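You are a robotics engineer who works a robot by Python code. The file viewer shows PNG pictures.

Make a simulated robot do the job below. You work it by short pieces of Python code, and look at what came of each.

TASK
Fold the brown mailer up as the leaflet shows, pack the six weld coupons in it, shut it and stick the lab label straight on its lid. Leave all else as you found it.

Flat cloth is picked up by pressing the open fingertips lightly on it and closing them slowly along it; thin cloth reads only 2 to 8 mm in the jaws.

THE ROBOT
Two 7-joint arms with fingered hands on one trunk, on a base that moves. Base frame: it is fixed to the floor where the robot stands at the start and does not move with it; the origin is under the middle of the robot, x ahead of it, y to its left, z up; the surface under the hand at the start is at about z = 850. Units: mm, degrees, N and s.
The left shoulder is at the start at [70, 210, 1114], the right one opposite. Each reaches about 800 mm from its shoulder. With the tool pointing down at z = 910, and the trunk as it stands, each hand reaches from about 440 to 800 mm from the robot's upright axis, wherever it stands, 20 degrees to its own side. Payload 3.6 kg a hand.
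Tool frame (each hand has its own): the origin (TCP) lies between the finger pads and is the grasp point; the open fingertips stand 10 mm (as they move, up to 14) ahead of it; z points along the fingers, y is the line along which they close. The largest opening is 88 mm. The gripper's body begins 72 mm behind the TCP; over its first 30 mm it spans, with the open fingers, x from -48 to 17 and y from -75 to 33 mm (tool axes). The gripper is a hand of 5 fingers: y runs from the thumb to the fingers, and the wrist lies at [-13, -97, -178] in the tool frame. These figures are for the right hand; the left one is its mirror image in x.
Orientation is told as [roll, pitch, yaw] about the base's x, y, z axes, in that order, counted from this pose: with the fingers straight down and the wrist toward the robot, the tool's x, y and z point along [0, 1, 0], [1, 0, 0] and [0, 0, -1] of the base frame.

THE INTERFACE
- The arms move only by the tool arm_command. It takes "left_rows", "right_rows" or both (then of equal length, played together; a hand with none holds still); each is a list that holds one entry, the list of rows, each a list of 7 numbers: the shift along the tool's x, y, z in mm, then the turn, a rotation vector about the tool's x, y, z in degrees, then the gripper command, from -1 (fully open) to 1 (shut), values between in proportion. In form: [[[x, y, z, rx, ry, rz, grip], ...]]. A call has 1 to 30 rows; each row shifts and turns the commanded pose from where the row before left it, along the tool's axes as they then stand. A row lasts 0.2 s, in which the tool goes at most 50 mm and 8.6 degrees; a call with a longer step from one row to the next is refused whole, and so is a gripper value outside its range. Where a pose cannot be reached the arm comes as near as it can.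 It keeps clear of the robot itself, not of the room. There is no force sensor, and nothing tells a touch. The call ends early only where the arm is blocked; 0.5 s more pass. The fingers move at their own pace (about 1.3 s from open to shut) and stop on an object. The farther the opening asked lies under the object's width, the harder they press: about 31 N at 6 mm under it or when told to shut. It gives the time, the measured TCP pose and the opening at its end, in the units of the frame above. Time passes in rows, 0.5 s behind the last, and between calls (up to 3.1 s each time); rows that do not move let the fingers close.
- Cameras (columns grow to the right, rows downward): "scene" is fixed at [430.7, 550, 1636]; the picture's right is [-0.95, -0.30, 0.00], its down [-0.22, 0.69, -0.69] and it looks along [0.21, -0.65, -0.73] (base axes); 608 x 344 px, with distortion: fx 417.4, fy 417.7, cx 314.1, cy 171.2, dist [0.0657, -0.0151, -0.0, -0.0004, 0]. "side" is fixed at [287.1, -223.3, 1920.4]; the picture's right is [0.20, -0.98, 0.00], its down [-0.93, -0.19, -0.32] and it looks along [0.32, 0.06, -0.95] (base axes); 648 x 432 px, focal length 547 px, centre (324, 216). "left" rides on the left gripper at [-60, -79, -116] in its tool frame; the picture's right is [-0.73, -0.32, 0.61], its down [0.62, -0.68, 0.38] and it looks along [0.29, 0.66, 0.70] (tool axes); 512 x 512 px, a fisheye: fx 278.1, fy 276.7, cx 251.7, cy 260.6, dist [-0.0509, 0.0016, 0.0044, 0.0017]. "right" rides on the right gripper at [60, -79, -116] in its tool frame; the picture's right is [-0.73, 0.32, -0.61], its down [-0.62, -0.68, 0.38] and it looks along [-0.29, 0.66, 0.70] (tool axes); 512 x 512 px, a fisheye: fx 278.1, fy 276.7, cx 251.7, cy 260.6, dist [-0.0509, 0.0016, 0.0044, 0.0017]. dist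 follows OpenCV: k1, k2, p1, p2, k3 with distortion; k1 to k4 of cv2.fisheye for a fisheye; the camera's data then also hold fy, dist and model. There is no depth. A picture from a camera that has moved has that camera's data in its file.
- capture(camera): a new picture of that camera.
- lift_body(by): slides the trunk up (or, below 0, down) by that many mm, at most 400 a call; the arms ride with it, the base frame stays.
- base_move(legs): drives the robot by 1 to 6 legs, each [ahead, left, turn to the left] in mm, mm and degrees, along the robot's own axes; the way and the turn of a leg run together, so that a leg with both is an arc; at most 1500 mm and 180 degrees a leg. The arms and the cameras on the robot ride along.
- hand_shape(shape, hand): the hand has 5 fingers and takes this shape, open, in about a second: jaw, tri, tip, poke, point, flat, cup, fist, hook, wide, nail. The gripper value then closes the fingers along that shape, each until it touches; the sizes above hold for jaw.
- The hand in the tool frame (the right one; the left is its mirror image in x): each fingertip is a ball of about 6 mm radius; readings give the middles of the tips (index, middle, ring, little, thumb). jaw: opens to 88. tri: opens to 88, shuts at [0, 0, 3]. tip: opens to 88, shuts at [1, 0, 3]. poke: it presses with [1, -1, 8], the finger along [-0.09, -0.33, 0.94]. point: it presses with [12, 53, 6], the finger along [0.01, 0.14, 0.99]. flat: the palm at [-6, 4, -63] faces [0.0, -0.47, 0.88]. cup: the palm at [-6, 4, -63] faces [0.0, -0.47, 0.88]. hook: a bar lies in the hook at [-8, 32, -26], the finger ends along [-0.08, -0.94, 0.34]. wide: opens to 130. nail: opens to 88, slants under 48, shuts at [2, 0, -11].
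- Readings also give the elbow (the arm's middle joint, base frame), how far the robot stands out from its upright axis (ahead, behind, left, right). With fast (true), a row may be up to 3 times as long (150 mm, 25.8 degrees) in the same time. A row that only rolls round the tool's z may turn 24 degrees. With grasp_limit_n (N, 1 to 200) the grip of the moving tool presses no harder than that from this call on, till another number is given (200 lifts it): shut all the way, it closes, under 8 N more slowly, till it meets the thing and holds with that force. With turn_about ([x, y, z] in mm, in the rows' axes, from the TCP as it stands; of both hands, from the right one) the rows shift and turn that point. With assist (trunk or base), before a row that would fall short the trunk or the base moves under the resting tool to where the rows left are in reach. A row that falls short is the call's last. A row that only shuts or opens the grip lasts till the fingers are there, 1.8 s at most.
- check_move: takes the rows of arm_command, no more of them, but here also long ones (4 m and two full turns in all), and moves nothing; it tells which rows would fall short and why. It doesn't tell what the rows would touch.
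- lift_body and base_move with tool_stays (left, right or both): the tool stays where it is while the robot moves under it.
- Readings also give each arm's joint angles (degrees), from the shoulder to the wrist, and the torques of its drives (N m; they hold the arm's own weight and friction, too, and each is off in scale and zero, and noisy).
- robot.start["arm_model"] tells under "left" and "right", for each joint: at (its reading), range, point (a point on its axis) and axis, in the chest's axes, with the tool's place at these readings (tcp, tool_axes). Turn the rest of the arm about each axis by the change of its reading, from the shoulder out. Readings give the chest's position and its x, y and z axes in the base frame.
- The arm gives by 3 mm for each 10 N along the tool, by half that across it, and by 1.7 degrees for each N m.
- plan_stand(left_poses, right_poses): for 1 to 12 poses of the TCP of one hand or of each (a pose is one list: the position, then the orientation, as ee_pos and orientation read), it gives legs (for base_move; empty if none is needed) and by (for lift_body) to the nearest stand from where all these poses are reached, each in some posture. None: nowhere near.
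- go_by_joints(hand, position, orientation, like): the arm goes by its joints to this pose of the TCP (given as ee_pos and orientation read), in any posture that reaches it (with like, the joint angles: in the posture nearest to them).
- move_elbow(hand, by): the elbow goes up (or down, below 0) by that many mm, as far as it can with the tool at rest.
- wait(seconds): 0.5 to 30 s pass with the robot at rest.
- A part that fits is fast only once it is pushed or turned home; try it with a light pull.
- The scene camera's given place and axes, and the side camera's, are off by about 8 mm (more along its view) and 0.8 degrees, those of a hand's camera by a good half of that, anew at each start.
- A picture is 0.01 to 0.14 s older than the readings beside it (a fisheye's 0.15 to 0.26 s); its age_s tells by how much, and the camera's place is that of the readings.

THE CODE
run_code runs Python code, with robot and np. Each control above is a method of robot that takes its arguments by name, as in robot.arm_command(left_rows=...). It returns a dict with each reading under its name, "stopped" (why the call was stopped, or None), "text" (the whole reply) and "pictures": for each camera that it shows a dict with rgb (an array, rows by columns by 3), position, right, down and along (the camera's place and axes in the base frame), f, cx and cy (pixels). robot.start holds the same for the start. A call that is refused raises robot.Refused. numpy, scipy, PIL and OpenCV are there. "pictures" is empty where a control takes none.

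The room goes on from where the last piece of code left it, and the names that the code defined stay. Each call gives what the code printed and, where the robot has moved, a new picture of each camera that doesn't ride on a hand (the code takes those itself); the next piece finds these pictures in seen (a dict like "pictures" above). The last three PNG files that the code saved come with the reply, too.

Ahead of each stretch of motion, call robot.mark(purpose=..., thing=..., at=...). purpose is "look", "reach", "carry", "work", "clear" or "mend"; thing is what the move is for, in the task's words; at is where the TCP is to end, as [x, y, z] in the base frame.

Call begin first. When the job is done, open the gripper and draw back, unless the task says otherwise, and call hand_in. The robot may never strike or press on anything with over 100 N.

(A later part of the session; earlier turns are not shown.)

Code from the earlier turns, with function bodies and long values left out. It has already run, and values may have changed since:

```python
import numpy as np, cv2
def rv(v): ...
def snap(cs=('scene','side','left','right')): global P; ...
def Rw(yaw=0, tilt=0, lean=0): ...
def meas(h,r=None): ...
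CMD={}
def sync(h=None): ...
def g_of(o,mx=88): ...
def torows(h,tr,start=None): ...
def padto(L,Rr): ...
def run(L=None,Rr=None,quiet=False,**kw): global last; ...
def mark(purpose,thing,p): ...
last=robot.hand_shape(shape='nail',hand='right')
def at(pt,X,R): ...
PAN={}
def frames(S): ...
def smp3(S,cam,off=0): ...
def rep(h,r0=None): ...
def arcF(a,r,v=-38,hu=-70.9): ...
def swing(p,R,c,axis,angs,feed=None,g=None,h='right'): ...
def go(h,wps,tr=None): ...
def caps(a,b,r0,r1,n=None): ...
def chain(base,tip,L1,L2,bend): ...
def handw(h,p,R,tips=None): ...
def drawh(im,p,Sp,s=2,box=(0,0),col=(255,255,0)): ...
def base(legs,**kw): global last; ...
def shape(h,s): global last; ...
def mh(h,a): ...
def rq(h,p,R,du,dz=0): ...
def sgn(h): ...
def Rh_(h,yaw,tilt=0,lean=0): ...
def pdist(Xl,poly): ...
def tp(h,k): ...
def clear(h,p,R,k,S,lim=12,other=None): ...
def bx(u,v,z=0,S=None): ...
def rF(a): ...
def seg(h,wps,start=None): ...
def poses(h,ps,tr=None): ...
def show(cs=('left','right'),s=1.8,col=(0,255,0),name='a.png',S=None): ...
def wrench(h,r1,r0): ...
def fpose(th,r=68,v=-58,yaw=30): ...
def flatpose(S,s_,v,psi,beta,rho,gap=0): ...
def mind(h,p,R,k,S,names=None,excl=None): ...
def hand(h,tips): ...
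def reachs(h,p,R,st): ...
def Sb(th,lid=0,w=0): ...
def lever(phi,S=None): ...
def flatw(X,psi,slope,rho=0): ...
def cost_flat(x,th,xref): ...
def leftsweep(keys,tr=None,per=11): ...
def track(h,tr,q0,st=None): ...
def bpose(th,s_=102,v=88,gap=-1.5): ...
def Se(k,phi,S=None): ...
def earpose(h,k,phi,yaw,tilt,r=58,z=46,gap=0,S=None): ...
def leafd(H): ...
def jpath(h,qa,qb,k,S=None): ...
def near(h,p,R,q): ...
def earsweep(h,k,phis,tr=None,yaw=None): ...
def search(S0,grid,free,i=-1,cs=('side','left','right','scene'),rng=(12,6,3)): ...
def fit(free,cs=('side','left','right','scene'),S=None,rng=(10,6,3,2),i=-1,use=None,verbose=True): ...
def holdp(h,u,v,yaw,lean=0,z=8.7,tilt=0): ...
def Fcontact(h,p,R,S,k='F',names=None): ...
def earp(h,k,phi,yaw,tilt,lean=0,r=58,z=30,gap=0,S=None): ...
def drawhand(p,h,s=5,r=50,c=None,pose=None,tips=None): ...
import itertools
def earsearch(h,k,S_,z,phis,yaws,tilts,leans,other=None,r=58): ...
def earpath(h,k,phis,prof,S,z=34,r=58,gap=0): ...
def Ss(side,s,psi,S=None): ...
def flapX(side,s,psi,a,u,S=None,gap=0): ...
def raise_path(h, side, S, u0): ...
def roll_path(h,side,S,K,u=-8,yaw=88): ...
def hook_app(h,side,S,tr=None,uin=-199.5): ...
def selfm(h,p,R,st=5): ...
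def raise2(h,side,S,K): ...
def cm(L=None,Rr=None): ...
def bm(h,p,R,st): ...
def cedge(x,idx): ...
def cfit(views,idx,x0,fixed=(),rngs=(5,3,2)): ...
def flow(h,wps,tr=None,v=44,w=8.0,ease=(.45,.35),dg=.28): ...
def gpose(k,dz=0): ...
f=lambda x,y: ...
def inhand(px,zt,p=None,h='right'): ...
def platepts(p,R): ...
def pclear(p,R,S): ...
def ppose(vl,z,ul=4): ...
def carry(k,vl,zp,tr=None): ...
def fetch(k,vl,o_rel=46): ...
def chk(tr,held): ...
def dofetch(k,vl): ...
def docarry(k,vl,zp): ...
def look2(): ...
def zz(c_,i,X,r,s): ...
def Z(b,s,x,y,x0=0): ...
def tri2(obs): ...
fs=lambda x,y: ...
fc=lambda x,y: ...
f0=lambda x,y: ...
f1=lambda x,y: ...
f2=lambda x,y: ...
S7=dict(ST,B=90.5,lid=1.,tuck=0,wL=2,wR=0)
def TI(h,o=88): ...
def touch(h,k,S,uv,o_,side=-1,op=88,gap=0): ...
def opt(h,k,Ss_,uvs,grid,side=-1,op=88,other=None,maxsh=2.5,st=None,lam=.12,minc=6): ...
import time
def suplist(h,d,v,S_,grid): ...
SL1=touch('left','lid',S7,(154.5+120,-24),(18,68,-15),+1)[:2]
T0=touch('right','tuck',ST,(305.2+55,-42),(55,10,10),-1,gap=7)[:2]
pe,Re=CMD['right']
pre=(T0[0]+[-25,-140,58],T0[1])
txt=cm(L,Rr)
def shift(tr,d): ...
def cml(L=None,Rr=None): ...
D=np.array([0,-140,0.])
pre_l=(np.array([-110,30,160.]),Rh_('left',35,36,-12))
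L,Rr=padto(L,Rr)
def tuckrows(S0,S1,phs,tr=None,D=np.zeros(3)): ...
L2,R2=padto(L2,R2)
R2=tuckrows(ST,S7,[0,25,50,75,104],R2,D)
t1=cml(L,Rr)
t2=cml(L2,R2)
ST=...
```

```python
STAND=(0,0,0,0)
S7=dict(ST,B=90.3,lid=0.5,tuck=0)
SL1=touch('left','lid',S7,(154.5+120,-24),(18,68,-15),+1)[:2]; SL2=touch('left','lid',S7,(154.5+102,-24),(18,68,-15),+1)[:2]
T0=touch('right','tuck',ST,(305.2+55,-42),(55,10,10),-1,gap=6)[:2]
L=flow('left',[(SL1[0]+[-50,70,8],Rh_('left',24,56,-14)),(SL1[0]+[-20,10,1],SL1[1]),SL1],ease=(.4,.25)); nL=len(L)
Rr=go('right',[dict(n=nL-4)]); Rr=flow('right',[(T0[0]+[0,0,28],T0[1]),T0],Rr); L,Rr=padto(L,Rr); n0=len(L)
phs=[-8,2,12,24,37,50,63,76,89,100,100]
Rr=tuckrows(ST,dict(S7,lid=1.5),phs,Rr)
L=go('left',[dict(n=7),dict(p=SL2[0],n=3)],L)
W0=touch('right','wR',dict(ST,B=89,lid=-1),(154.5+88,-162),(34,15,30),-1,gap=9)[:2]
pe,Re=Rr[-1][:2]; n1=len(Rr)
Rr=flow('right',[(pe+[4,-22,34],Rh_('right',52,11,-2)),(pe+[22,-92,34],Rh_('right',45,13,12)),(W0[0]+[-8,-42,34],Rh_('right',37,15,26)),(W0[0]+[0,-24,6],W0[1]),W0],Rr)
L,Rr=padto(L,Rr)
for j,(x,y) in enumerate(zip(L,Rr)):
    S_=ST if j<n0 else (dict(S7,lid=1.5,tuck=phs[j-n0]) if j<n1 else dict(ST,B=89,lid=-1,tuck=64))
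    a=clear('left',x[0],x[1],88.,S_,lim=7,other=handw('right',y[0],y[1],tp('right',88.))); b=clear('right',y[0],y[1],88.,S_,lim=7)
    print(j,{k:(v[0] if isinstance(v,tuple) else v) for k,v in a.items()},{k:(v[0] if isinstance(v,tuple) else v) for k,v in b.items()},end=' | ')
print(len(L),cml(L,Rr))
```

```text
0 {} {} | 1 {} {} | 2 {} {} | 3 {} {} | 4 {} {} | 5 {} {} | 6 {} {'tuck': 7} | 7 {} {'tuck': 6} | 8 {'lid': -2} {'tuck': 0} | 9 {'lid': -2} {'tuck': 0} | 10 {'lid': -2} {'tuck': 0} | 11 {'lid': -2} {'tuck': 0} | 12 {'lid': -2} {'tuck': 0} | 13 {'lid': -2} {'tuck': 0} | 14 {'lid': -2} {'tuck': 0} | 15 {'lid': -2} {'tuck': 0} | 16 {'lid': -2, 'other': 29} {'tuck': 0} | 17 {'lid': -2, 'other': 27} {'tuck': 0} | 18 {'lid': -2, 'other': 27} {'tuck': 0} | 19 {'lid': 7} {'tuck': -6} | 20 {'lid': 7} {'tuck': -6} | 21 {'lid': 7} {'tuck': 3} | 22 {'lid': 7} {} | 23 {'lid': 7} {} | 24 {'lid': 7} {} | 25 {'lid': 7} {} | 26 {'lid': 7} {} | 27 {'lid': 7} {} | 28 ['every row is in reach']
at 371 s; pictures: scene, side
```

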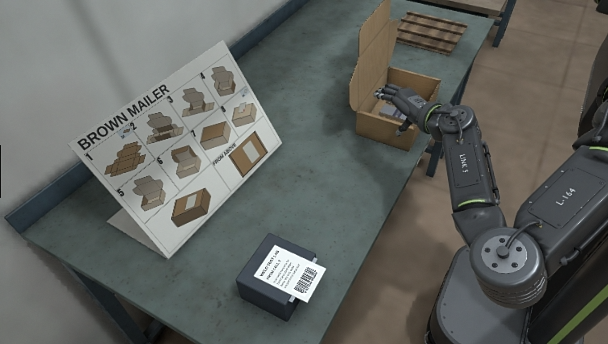

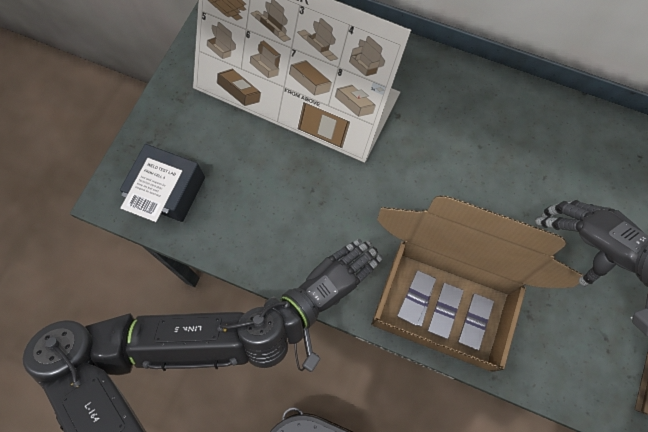

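```python
mark('work','brown mailer: crease the tuck flap',Rr[n1-1][0])
r0=last
run(L[:14],Rr[:14]); rep('left',r0); rep('right',r0)
snap(); Sx=search(dict(ST,B=90),[dict(tuck=a,lid=b) for a,b in ((50,2),(40,5),(25,8))],['u','v','yaw','B','lid','tuck']); show(S=Sx)
```

```text
left p [-36.1 -23.4 153.3] err [-4.2 -4.5 -1.3] rot err [ 0.2 -0.7  0.1] open 84.8 q [30, 10, -64, 99, -70, -60, 78]
right p [-68.4 -93.4 262.3] err [-1.1 -2.  -0.2] rot err [ 0.2 -0.  -0.4] open 80.9 q [84, 54, -68, 105, 98, -60, -3]
left tips [[-17.6, -34.1, 197.1], [-52.9, -17.4, 106.5]] F [0.9 0.5 1.6]
right tips [[-43.7, -50.2, 270.4], [-96.4, -132.6, 252.3]] F [-4.4  0.8 -2.6]
{'u': -79.5, 'v': -7.9, 'yaw': 2.2, 'B': 87.1, 'lid': 6.7, 'tuck': 44.0} n [182, 95, 72, 203] med 0.55
at 375 s; pictures: scene, side, a.png
```

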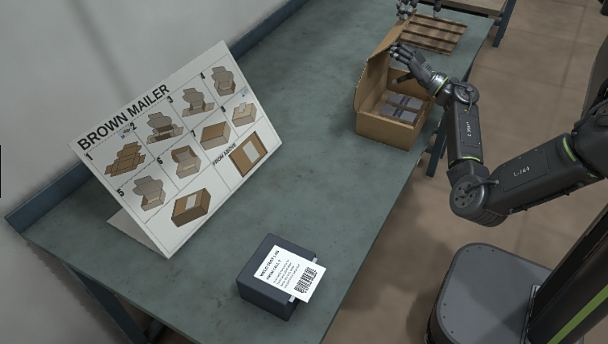

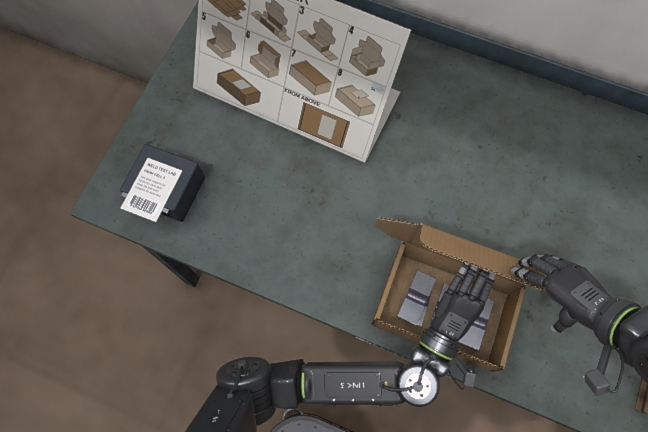

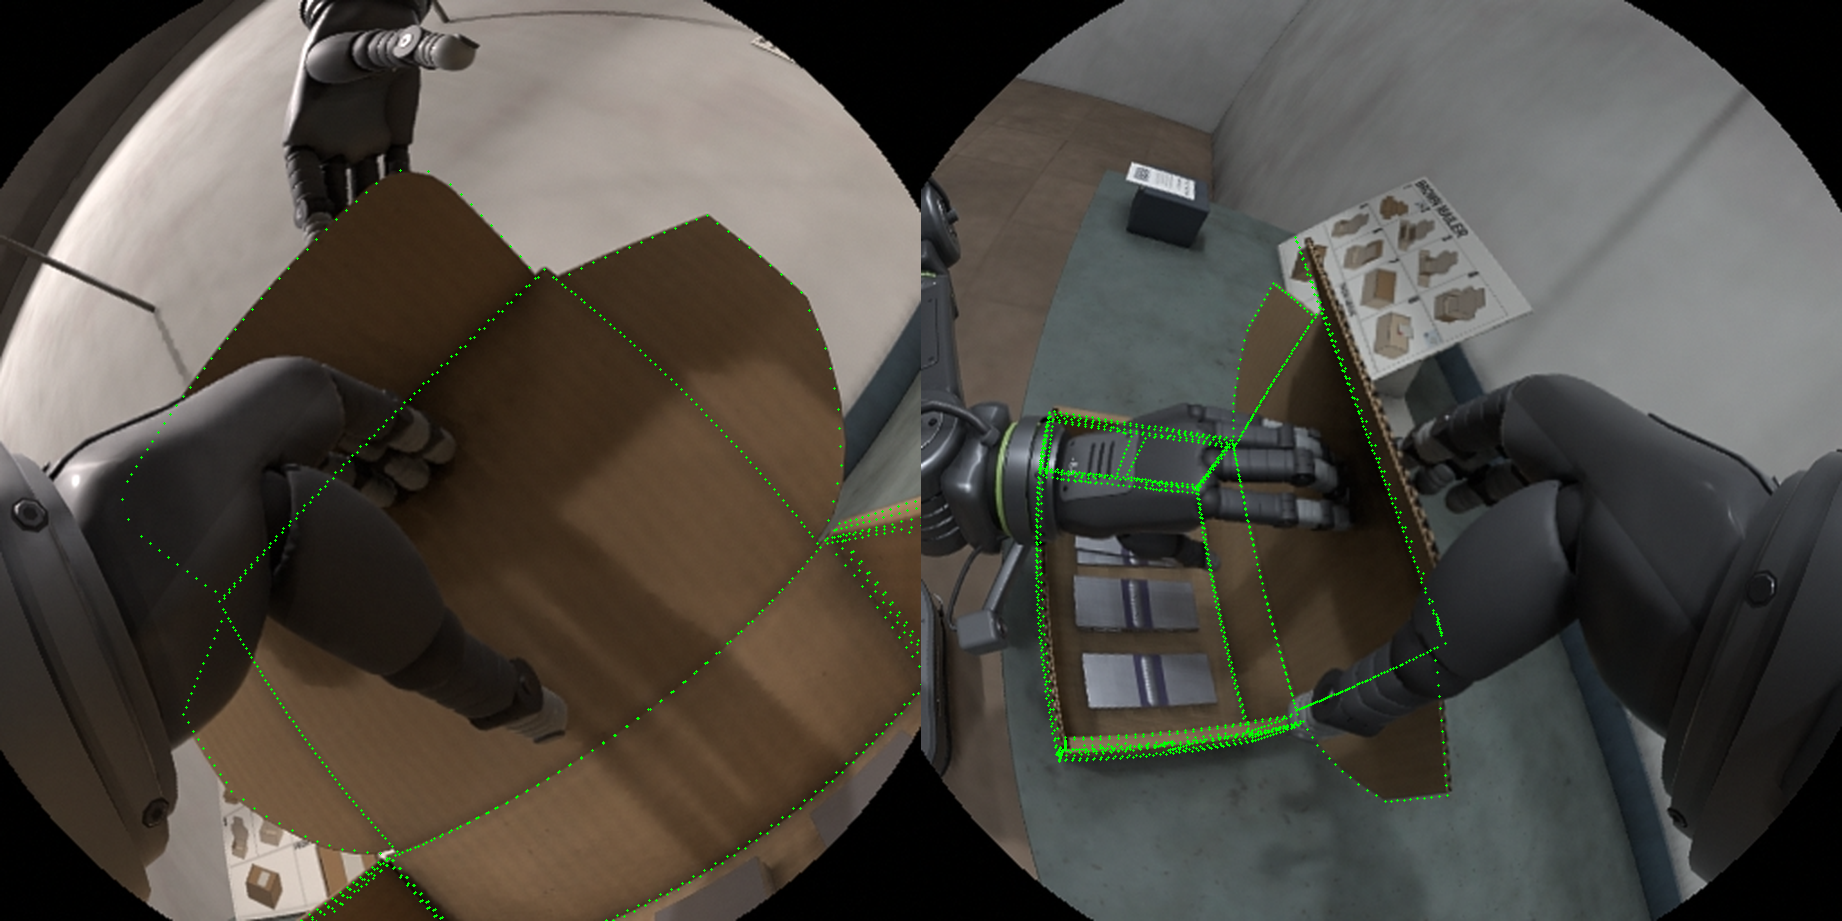

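```python
run(L[14:n1],Rr[14:n1],quiet=True) if False else None
mark('work','brown mailer: crease the tuck flap, then on to the right wing',Rr[-1][0])
run(L[14:],Rr[14:]); rep('left',r0); rep('right',r0)
snap(); ST=search(dict(ST,B=88),[dict(tuck=a,lid=b) for a,b in ((50,2),(60,0),(70,0),(80,0))],['u','v','yaw','B','lid','tuck','wR']); show()
```

```text
left p [-30.8 -20.5 136.4] err [ 0.8 -1.6 -0.2] rot err [ 0.1 -0.2 -0. ] open 85.9 q [29, 10, -64, 97, -72, -59, 82]
right p [ -10.9 -196.5  151.9] err [-1.1  0.8 -0.9] rot err [ 0.1 -0.2  0. ] open 81.5 q [64, 58, -65, 81, 124, -50, -26]
left tips [[-12.0, -31.2, 180.0], [-48.1, -14.5, 89.7]] F [-7.8  0.9  2.5]
right tips [[24.8, -165.0, 164.2], [-50.2, -222.3, 137.9]] F [-2.3 -1.8  1.9]
{'u': -77.5, 'v': -8.6, 'yaw': 1.8, 'B': 89.5, 'lid': -2.3, 'tuck': 61.2, 'wR': -1.3} n [227, 96, 227, 197] med 0.53
at 379 s; pictures: scene, side, a.png
```

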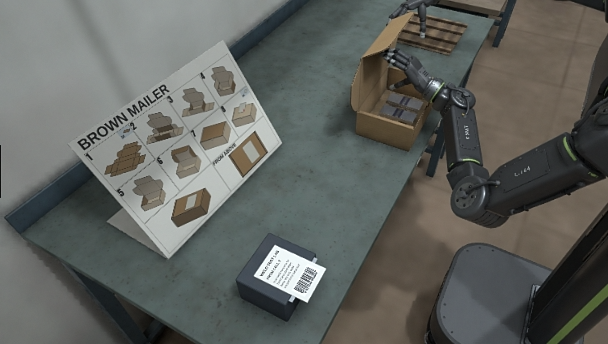

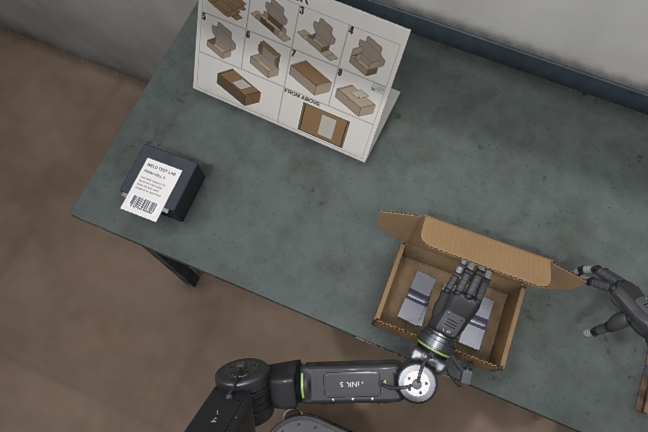

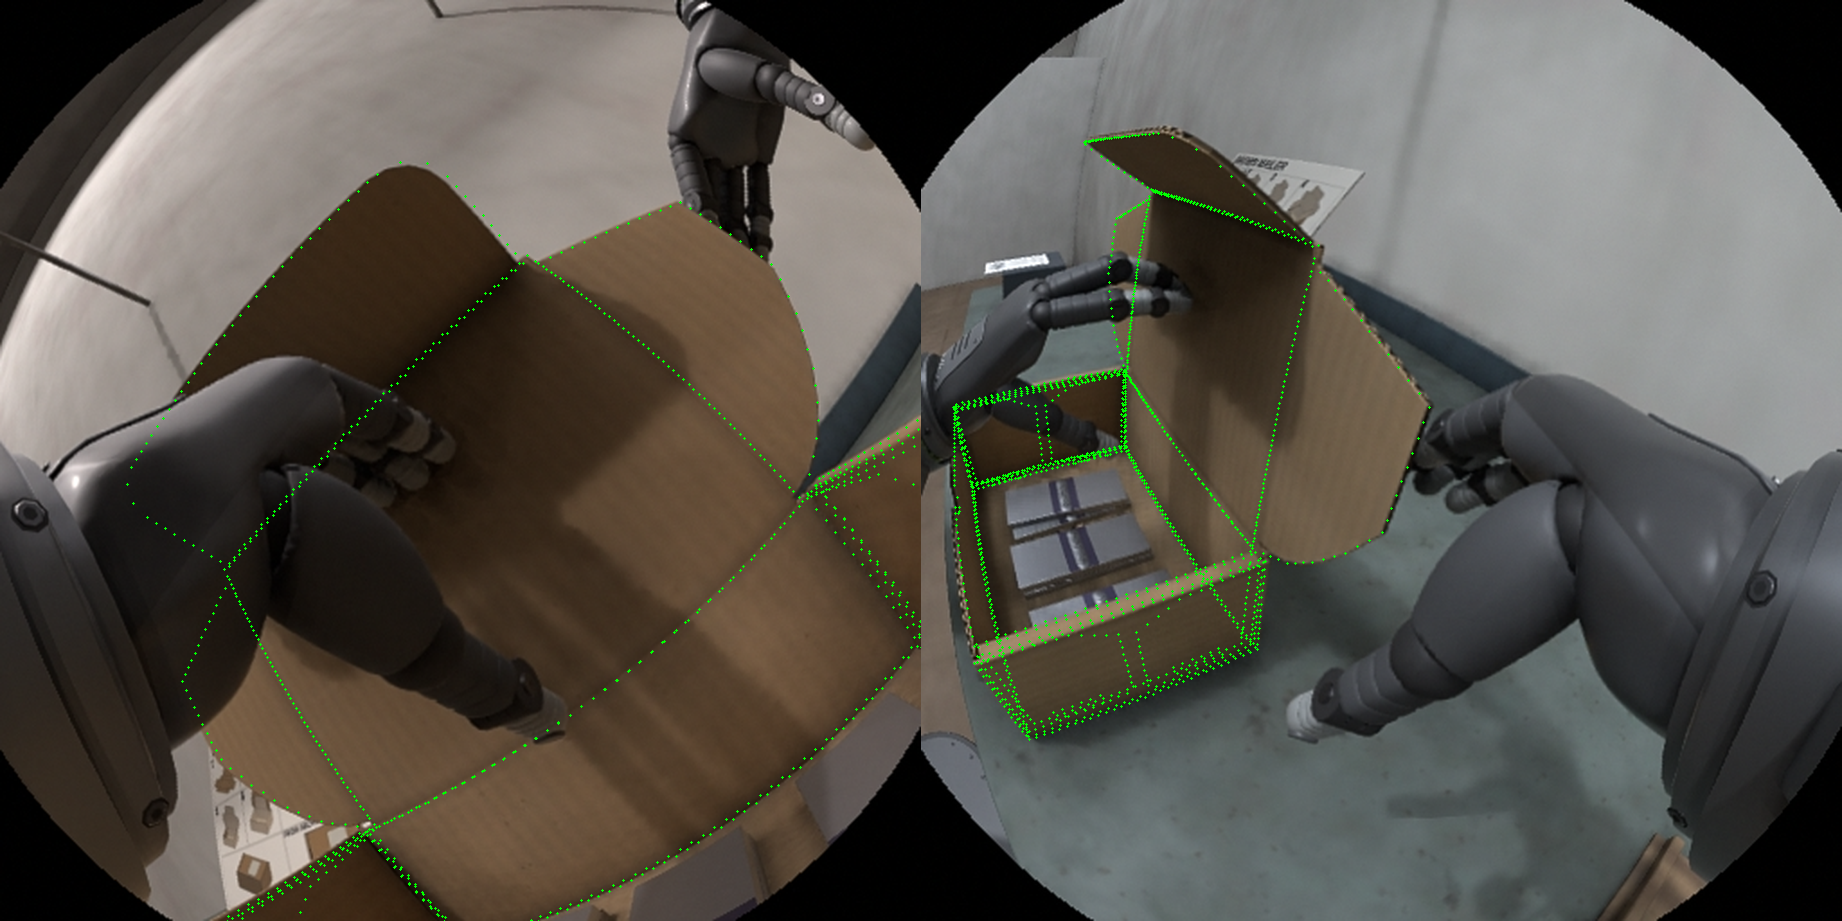

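```python
def wingS(k,a,S): return dict(S,**{k:a},lid=np.interp(a,[0,70,90,110,125,140],[2,2,-1,-6,-9,-11]),B=np.interp(a,[80,125],[90,86.5]))
def wingrows(h,k,S,phs,tr=None):
    sg=1 if k=='wL' else -1; ps=[]
    for a in phs:
        o_=(np.interp(a,[0,40,140],[34,34,42]),15,np.interp(a,[0,90,140],[30,28,18]))
        ps.append(touch(h,k,wingS(k,a,S),(154.5+88,sg*(107+np.interp(a,[60,125],[55,53]))),o_,-1)[:2])
    return poses(h,ps,tr)
phs=[-6,6,19,33,48,63,78,92,105,116,126]
Rr=wingrows('right','wR',ST,phs); HL=handw('left',*meas('left'))
for x,a in zip(Rr,phs): print(a,clear('right',x[0],x[1],88.,wingS('wR',a,ST),lim=8,other=HL))
t=cml(None,Rr); print(t)
mark('work','brown mailer: fold the right lid wing',Rr[-1][0])
run(None,Rr); rep('right',r0)
snap(); Sx=search(wingS('wR',126,ST),[dict(wR=a,lid=b) for a,b in ((126,-9),(116,-13),(135,-4))],['u','v','yaw','B','lid','wR','tuck']); show(S=Sx)
```

```text
-6 {'wR': (0, (7, 46, -30))}
6 {'wR': (0, (4, 48, 2))}
19 {'wR': (0, (5, 48, 1))}
33 {'wR': (0, (4, 48, 2))}
48 {'wR': (0, (5, 48, 1))}
63 {'wR': (0, (5, 48, 2))}
78 {'wR': (0, (5, 48, 1))}
92 {'wR': (0, (4, 48, 1))}
105 {'wR': (0, (5, 49, 2))}
116 {'wR': (0, (4, 48, 2))}
126 {'wR': (0, (5, 49, 1))}
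['every row is in reach']
left p [-31.1 -20.7 136.5] err [ 0.5 -1.9 -0.1] rot err [ 0.2 -0.2  0.1] open 85.9 q [29, 10, -64, 97, -72, -59, 81]
right p [ -53.7 -124.1  163.6] err [-1.1 -0.3  1.2] rot err [0.2 0.1 0.2] open 81.1 q [69, 60, -72, 101, 107, -42, -10]
right tips [[-22.3, -89.5, 175.2], [-89.5, -154.7, 149.6]] F [-0.1  1.1  0.6]
{'u': -77.3, 'v': -8.1, 'yaw': 1.8, 'B': 89.6, 'lid': -10.1, 'wR': 130.7, 'tuck': 60.7} n [203, 80, 132, 202] med 0.52
at 384 s; pictures: scene, side, a.png
```

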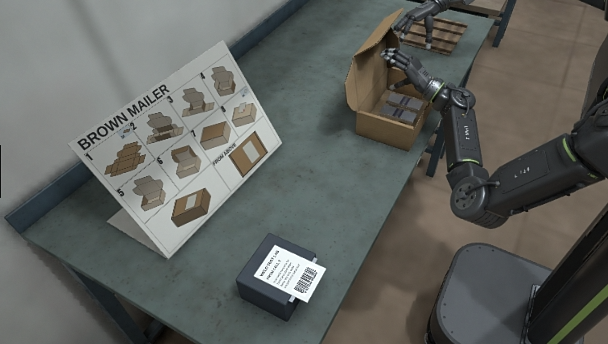

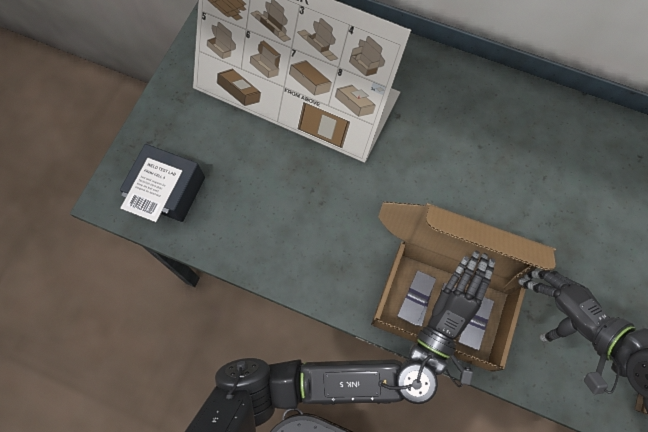

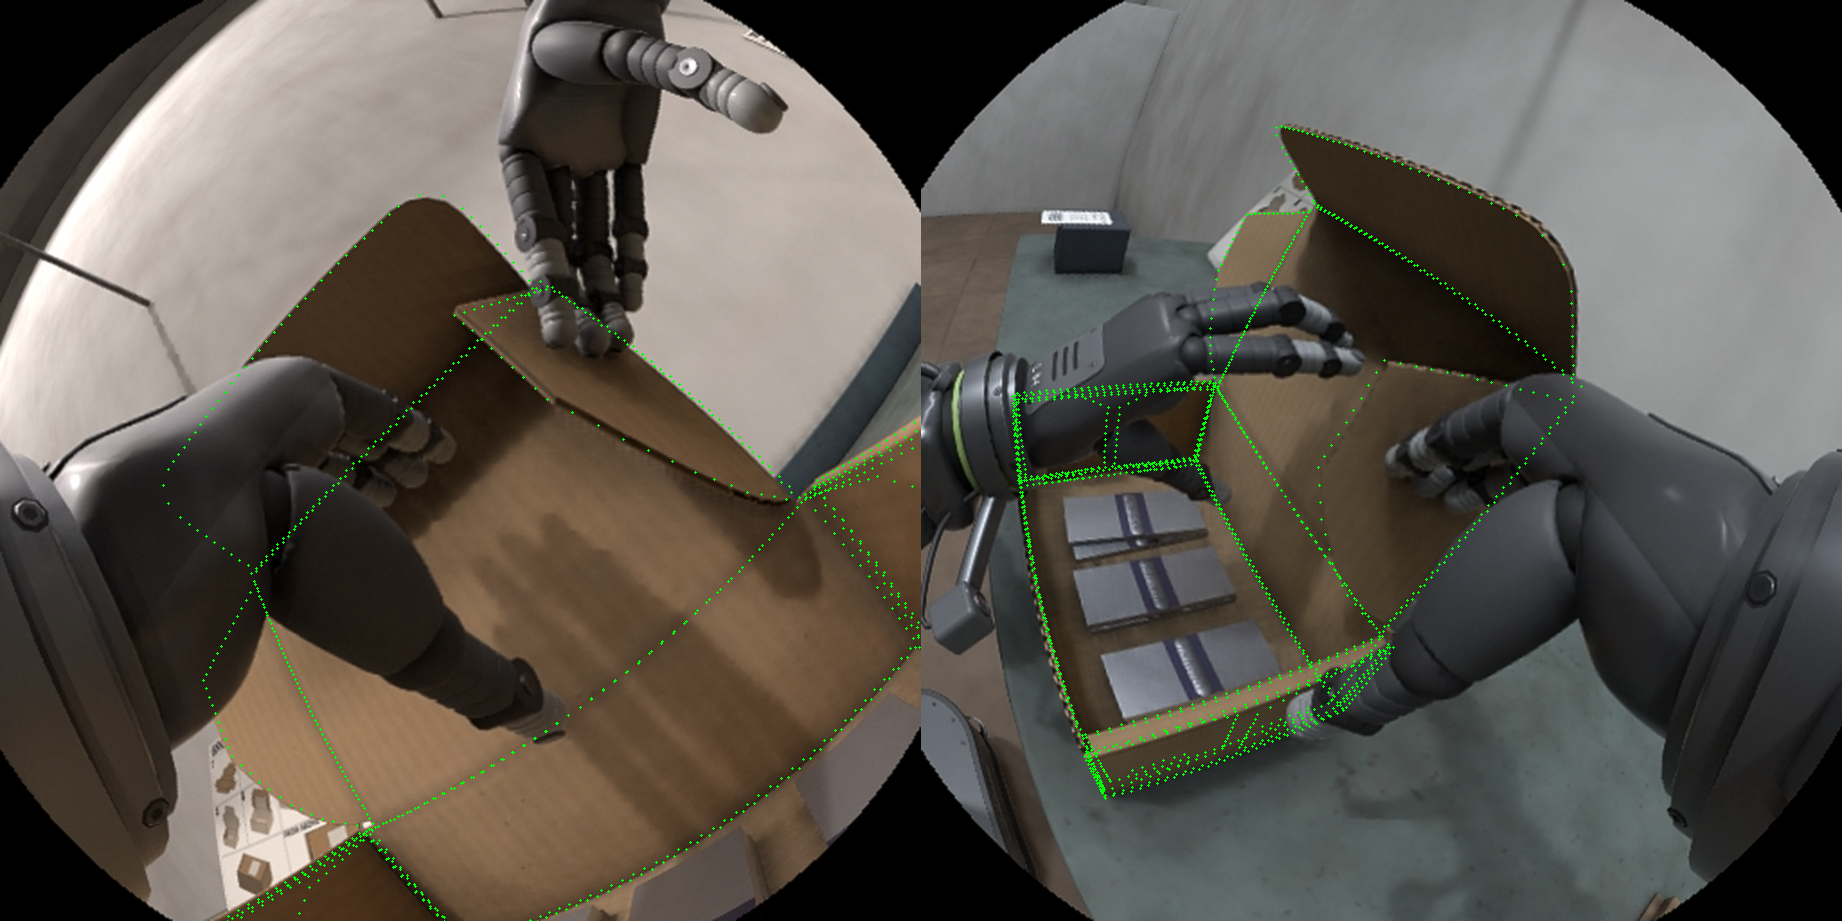

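```python
ST.update(u=Sx['u'],v=Sx['v'],yaw=Sx['yaw'],B=89.5,lid=-4,wR=95,tuck=60)
S7=dict(ST,B=90.3,lid=0.5)
SR2=touch('right','lid',S7,(154.5+94,26),(22,60,-15),+1)[:2]
a=touch('right','wR',dict(ST,wR=100),(154.5+88,-162),(38,16,22),-1,gap=3)[:2]
Rr=flow('right',[a,(np.array([-128,-150,158.]),Rh_('right',34,24,10)),(np.array([-132,-85,150.]),Rh_('right',28,42,-5)),(SR2[0]+[-55,-25,8],Rh_('right',23,56,-13)),(SR2[0]+[-18,-3,1],SR2[1]),SR2],ease=(.4,.25))
W0=touch('left','wL',dict(ST,lid=-5,wL=3),(154.5+88,162),(34,15,30),-1,gap=9)[:2]
L=flow('left',[(SL2[0]+[-28,30,8],Rh_('left',20,60,-12)),(np.array([-85,130,155.]),Rh_('left',27,36,8)),(W0[0]+[-45,48,8],Rh_('left',33,20,24)),(W0[0]+[0,26,2],W0[1]),W0])
L,Rr=padto(L,Rr)
for j,(x,y) in enumerate(zip(L,Rr)):
    a=clear('left',x[0],x[1],88.,ST,lim=8,other=handw('right',y[0],y[1],tp('right',88.))); b=clear('right',y[0],y[1],88.,dict(ST,wR=88),lim=8)
    print(j,{k:(v[0] if isinstance(v,tuple) else v) for k,v in a.items()},{k:(v[0] if isinstance(v,tuple) else v) for k,v in b.items()},end=' | ')
phs=[-6,6,19,33,48,63,78,92,105,116,126]
print(len(L),cml(wingrows('left','wL',ST,phs,L),Rr))
```

```text
0 {} {'wR': -7} | 1 {} {'wR': -6} | 2 {} {} | 3 {} {} | 4 {} {} | 5 {} {} | 6 {} {} | 7 {} {} | 8 {} {} | 9 {} {} | 10 {} {} | 11 {} {} | 12 {} {} | 13 ['every row is in reach']
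at 385 s; pictures: scene, side
```

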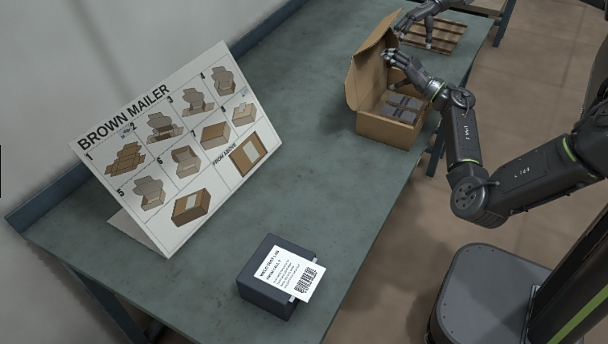

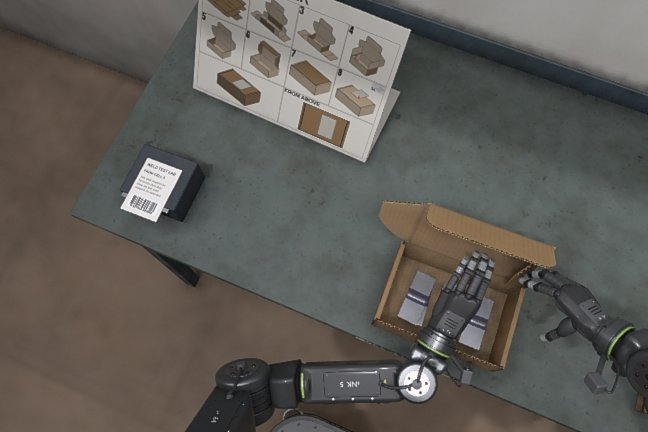

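```python
mark('reach','brown mailer: left lid wing',L[-1][0])
run(L,Rr)
snap(); ST=search(ST,[dict(wR=a,lid=b) for a,b in ((88,-4),(98,-4),(106,-6))],['u','v','yaw','B','lid','wR','wL','tuck']); show()
```

```text
left p [-16.7 188.6 150.8] err [ 0.5 -0.1 -0.8] rot err [ 0.1 -0.1  0.1] open 85.9 q [69, 55, -74, 89, 118, -40, -15]
right p [-38.9   5.9 132. ] err [-1.6  0.2  0. ] rot err [0.3 0.  0.1] open 79.8 q [35, 30, -69, 113, -52, -61, 80]
{'u': -80.1, 'v': -7.9, 'yaw': 2.1, 'B': 89.6, 'lid': -7.6, 'wR': 87.2, 'wL': 2.5, 'tuck': 62.3} n [220, 257, 112, 168] med 0.61
at 390 s; pictures: scene, side, a.png
```

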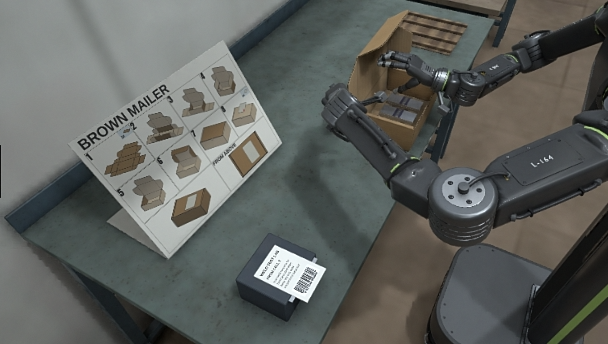

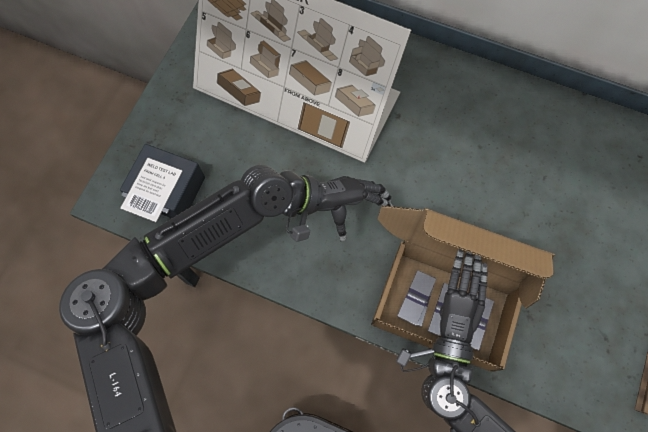

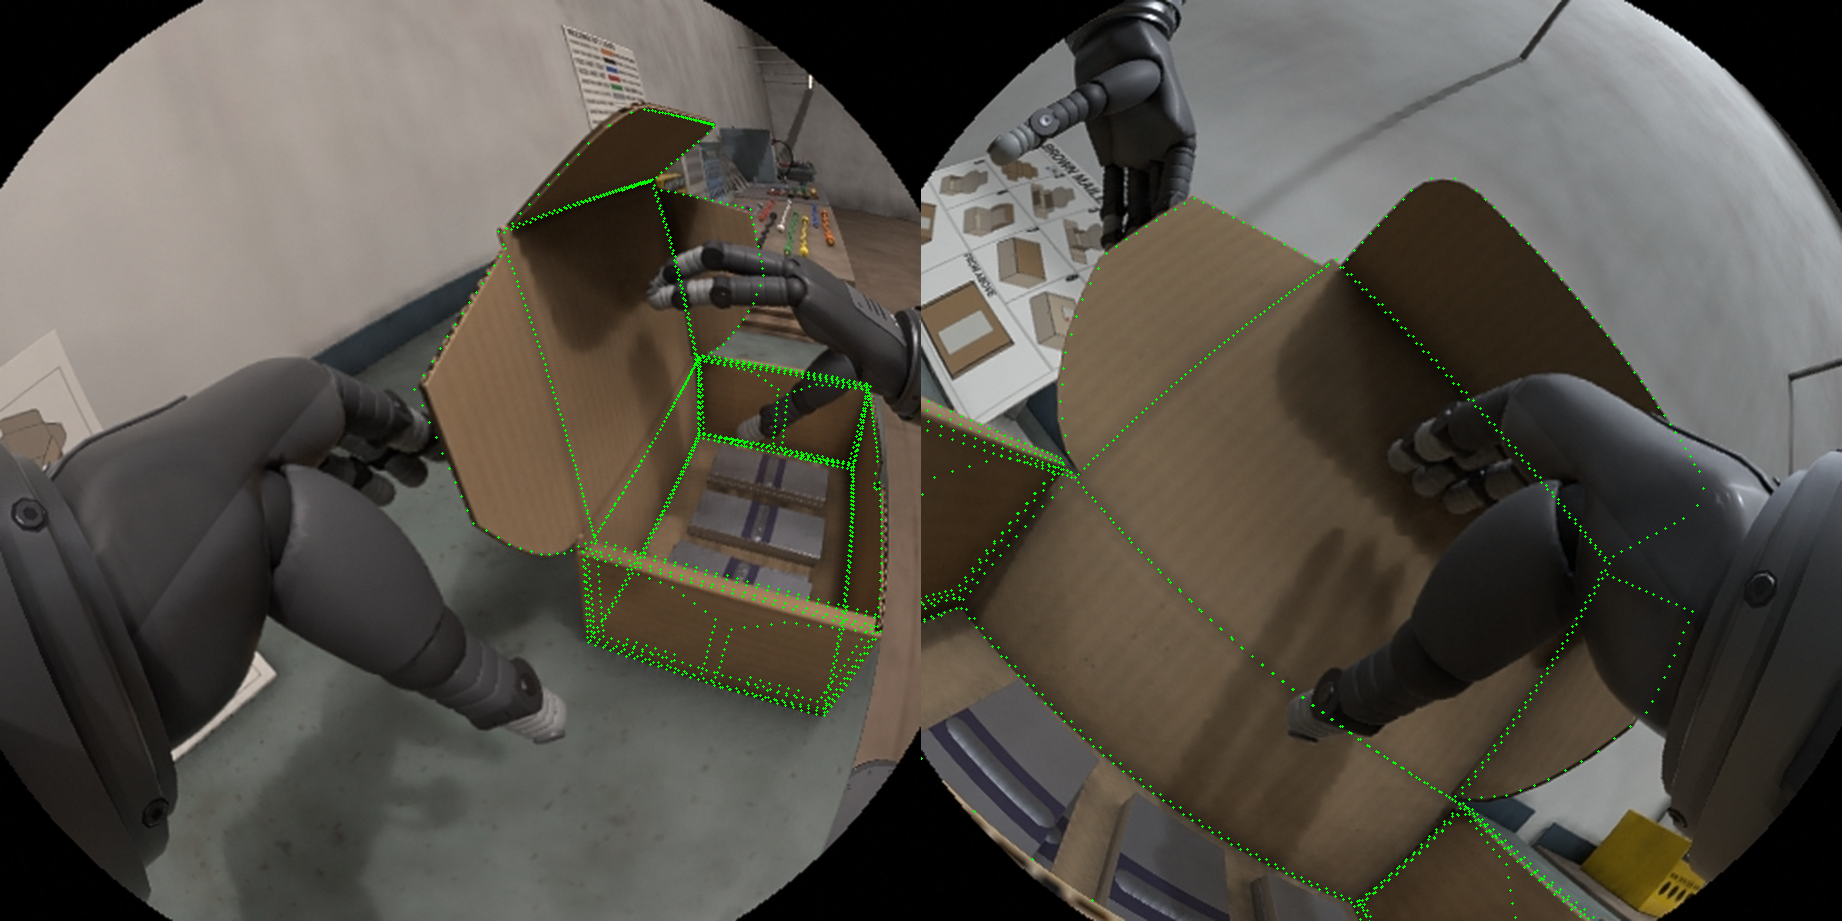

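```python
phs=[-6,6,19,33,48,63,78,92,105,117,127,134]
L=wingrows('left','wL',ST,phs); HR=handw('right',*meas('right'))
print([clear('left',x[0],x[1],88.,wingS('wL',a,ST),lim=8,other=HR) for x,a in zip(L,phs)][-3:], clear('right',*meas('right'),88.,wingS('wL',140,ST),lim=15))
mark('work','brown mailer: fold the left lid wing',L[-1][0])
run(L)
snap(); Sx=search(wingS('wL',134,ST),[dict(wL=a,lid=b) for a,b in ((134,-10),(124,-15),(142,-6))],['u','v','yaw','B','lid','wL','wR','tuck']); show(S=Sx)
```

```text
[{'wL': (0, (-4, 48, 1))}, {'wL': (0, (9, 49, 2))}, {'wL': (0, (9, 49, 2))}] {}
left p [-56.3 107.9 162. ] err [-0.   0.9 -0.5] rot err [-0.2 -0.1  0.1] open 87.8 q [77, 51, -82, 104, 92, -35, 10]
right p [-38.9   6.4 132.3] err [-1.6  0.7  0.3] rot err [0.3 0.  0.1] open 79.8 q [35, 30, -69, 113, -52, -61, 80]
{'u': -74.2, 'v': -11.6, 'yaw': -0.5, 'B': 90.7, 'lid': -11.1, 'wL': 130.2, 'wR': 87.2, 'tuck': 61.9} n [208, 176, 109, 141] med 0.49
at 393 s; pictures: scene, side, a.png
```

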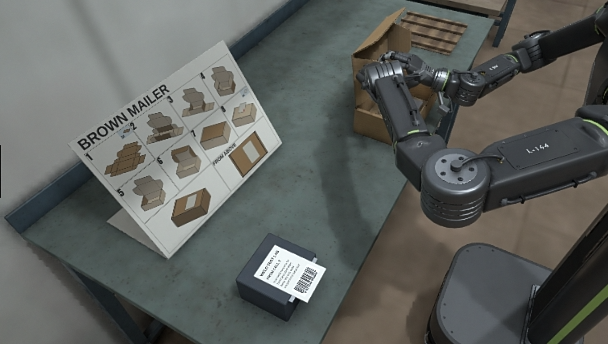

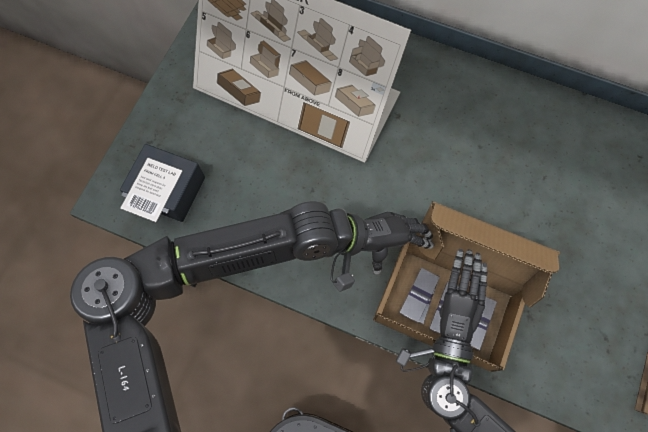

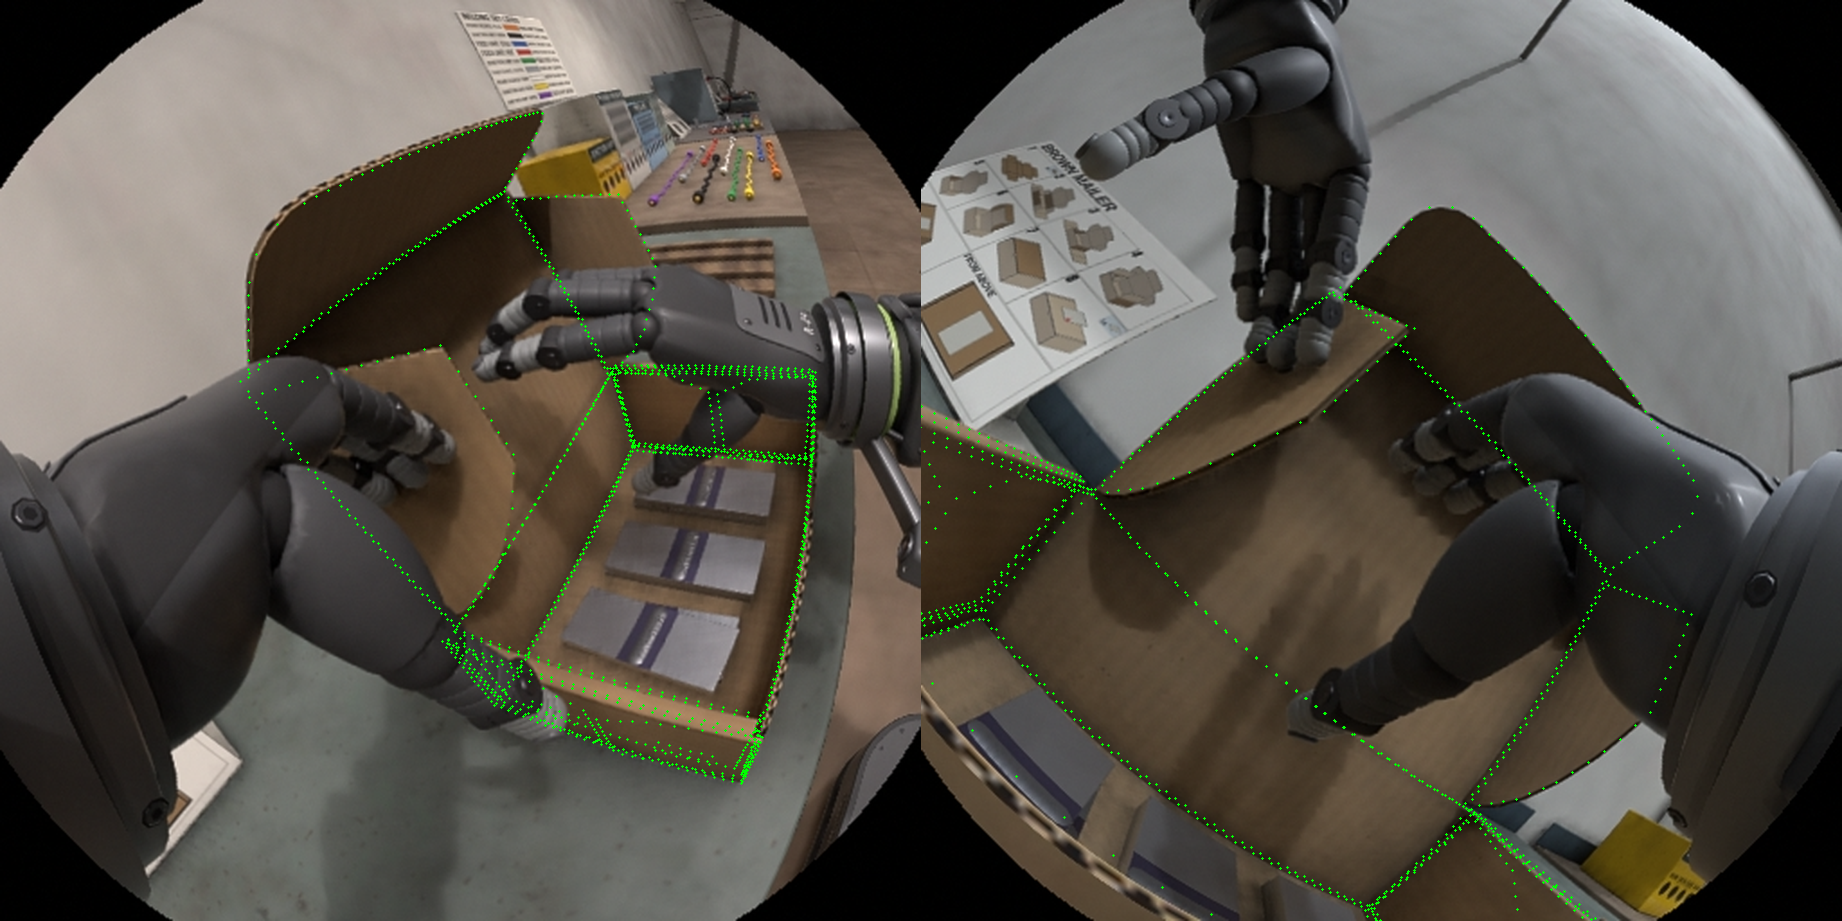

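```python
ST.update(u=Sx['u'],v=Sx['v'],yaw=Sx['yaw'],B=90.3,lid=-8,wL=87,wR=87,tuck=62)
t0=time.time()
lids=[-8,12,32,50,68,90]; tks=[62,62,62,112,104,90]
gC=list(itertools.product((35,50,65,80),(0,15,30,45),(-15,0,15,30,45)))
oC=opt('left','lid',[dict(ST,lid=a,tuck=b) for a,b in zip(lids,tks)],[(154.5+112,58)]*6,gC,maxsh=4,minc=4); print(*oC,sep='\n'); print(time.time()-t0)
gT=list(itertools.product((0,15,30,45),(10,25,40,55),(-30,-15,0,15)))
sts=[(50,62),(50,87),(50,112),(60,112),(67,108)]
oT=opt('right','tuck',[dict(ST,lid=a,tuck=b) for a,b in sts],[(305.2+w,-22) for w in (52,52,50,44,38)],gT,maxsh=4,minc=3); print(*oT,sep='\n')
```

```text
((50, 0, 45), (0.0, 8, 13), 1)
((50, 0, 30), (0.0, 14, 28), 16)
((50, 0, 15), (0.0, 19, 37), 36)
((50, 0, 15), (0.0, 24, 37), 58)
((50, 0, 0), (0.0, 25, 25), 42)
((50, 0, 0), (1.1, 20, 24), 27)
3.483206272125244
((0, 55, -30), (0.0, 45, 16), 4)
((0, 55, -30), (0.0, 45, 19), 12)
((0, 55, -15), (0.0, 35, 19), 11)
((0, 55, -15), (0.0, 26, 22), 15)
((0, 55, -15), (0.0, 14, 23), 15)
at 393 s; pictures: none, as the robot has not moved
```

```python
def lidL(a,S,tuck=62,gap=0,d=112,v=58):
    o_=(np.interp(a,[-8,90],[46,50]),np.interp(a,[-8,90],[3,2]),np.interp(a,[-8,12,32,50,68,90],[42,31,20,12,5,0]))
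    return touch('left','lid',dict(S,lid=a,tuck=tuck),(154.5+d,v),o_,-1,gap=gap)[:2]
def tuckR(a,ph,w,S,gap=0,op=60):
    o_=(8,np.interp(ph,[62,112],[30,48]),-10)
    return touch('right','tuck',dict(S,lid=a,tuck=ph),(305.2+w,-22),o_,-1,op=op,gap=gap)
TS=[(50,62,52),(50,87,52),(50,112,50),(60,112,44),(67,108,38)]
for a,ph,w in TS:
    p,R,sh,cl=tuckR(a,ph,w,ST); print(p.round(0),round(sh,1),cl.round(0),clear('right',p,R,60.,dict(ST,lid=a,tuck=ph),lim=12,other=handw('left',*lidL(a,ST,ph),tp('left',88.))))
wait=tuckR(50,62,52,ST,gap=32)
for st_ in [(0,0,0,0),(-50,0,0,0),(-70,0,0,0),(-90,0,0,0),(-70,20,0,-30)]:
    print(st_,[bm('left',*lidL(a,ST),st_) for a in lids],[bm('right',*tuckR(*x,ST)[:2],st_) for x in TS],bm('right',wait[0]+[-25,0,0],wait[1],st_),
      [(bm('left',np.array([-141,600,76.]),Rh_('left',yw-1.3,t),st_),bm('left',bx(-47,-19,92),Rh_('left',yw+.5,t),st_)) for yw,t in ((0,65),(0,85),(-6,85))])
```

```text
[-196.  -42.  147.] 0 [357. -22.] {'tuck': (0, (4, 35, 2))}
[-183.  -41.  122.] 0 [357. -22.] {'tuck': (0, (4, 35, 2))}
[-162.  -41.  106.] 0.7 [353. -36.] {'tuck': (0, (-8, 35, 2))}
[-168.  -41.   87.] 1.0 [347. -36.] {'tuck': (0, (-8, 35, 2))}
[-174.  -41.   76.] 1.1 [341. -36.] {'tuck': (0, (-9, 36, 3))}
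(0, 0, 0, 0) [22, 33, 41, 33, 26, 23] [-99, 1, 9, 11, 11] -99 [(35, 24), (16, 20), (21, 16)]
(-50, 0, 0, 0) [10, 27, 38, 41, 38, 35] [3, 8, 16, 17, 18] -99 [(37, 24), (16, 19), (20, 16)]
(-70, 0, 0, 0) [-99, 23, 36, 40, 41, 40] [7, 11, 19, 20, 21] -99 [(37, 24), (16, 18), (21, 15)]
(-90, 0, 0, 0) [-99, 19, 34, 40, 42, 42] [5, 15, 22, 24, 24] 2 [(36, 23), (14, 18), (19, 14)]
(-70, 20, 0, -30) [-99, 23, 35, 39, 39, 39] [3, 6, 13, 15, 15] -99 [(41, 20), (22, 19), (25, 15)]
at 393 s; pictures: none, as the robot has not moved
```

```python
def touch(h,k,S,uv,o_,side=-1,op=88,gap=0,lead=False):
    T=frames(S); Rp,t=T[k]; n=Rp[:,2]*side; R=Rh_(h,*o_); tips=tp(h,float(op))
    j=int(np.argmin((tips[:3]@R.T)@n)) if (lead or LEAD) else 0
    p=at(tips[j],Rp@[uv[0],uv[1],0]+t+n*(1.25+6.2),R); H0=handw(h,np.zeros(3),R,tips); sh=0
    for it in range(4):
        d=pdist((H0[:,:3]+p+n*sh-t)@Rp,PAN[k][3])-H0[:,3]; j=d.argmin()
        if d[j]>-.3: break
        sh+=-d[j]
    cl=(H0[j,:3]+p+n*sh-t)@Rp
    return p+n*(sh+gap),R,sh,cl[:2]
LEAD=True
gT=list(itertools.product((30,45,60,75,90),(10,25,40,55),(-45,-30,-15,0,15)))
for v_ in (-45,-75):
  for st_ in [(0,0,0,0),(-40,0,0,0)]:
    oT=opt('right','tuck',[dict(ST,lid=a,tuck=b) for a,b,w in TS],[(305.2+w,v_) for a,b,w in TS],gT,op=88,maxsh=3,minc=4,st=st_); print(v_,st_,oT)
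LEAD=False
```

```text
-45 (0, 0, 0, 0) [((90, 55, -30), (0.0, 13, 25), 47), ((75, 55, -15), (0.0, 29, 24), 49), ((60, 55, -15), (0.0, 21, 20), 38), ((60, 55, -15), (0.0, 21, 22), 36), ((60, 55, -15), (0.0, 10, 23), 33)]
-45 (-40, 0, 0, 0) [((75, 55, -30), (0.0, 27, 22), 66), ((75, 55, -30), (0.0, 25, 26), 66), ((60, 55, -15), (0.0, 21, 26), 60), ((60, 55, -15), (0.0, 21, 29), 56), ((60, 55, -15), (0.0, 10, 30), 43)]
-75 (0, 0, 0, 0) [((90, 40, -30), (0.0, 20, 23), 51), ((90, 40, -30), (0.0, 26, 23), 52), ((90, 40, -30), (0.0, 16, 28), 41), ((90, 40, -30), (1.4, 15, 29), 38), ((90, 40, -30), (2.2, 9, 30), 32)]
-75 (-40, 0, 0, 0) [((75, 55, -30), (0.0, 28, 23), 69), ((75, 55, -30), (0.0, 25, 27), 66), ((60, 55, -15), (0.0, 15, 28), 60), ((60, 55, -15), (0.0, 13, 30), 57), ((60, 55, -15), (0.0, 10, 31), 42)]
at 393 s; pictures: none, as the robot has not moved
```

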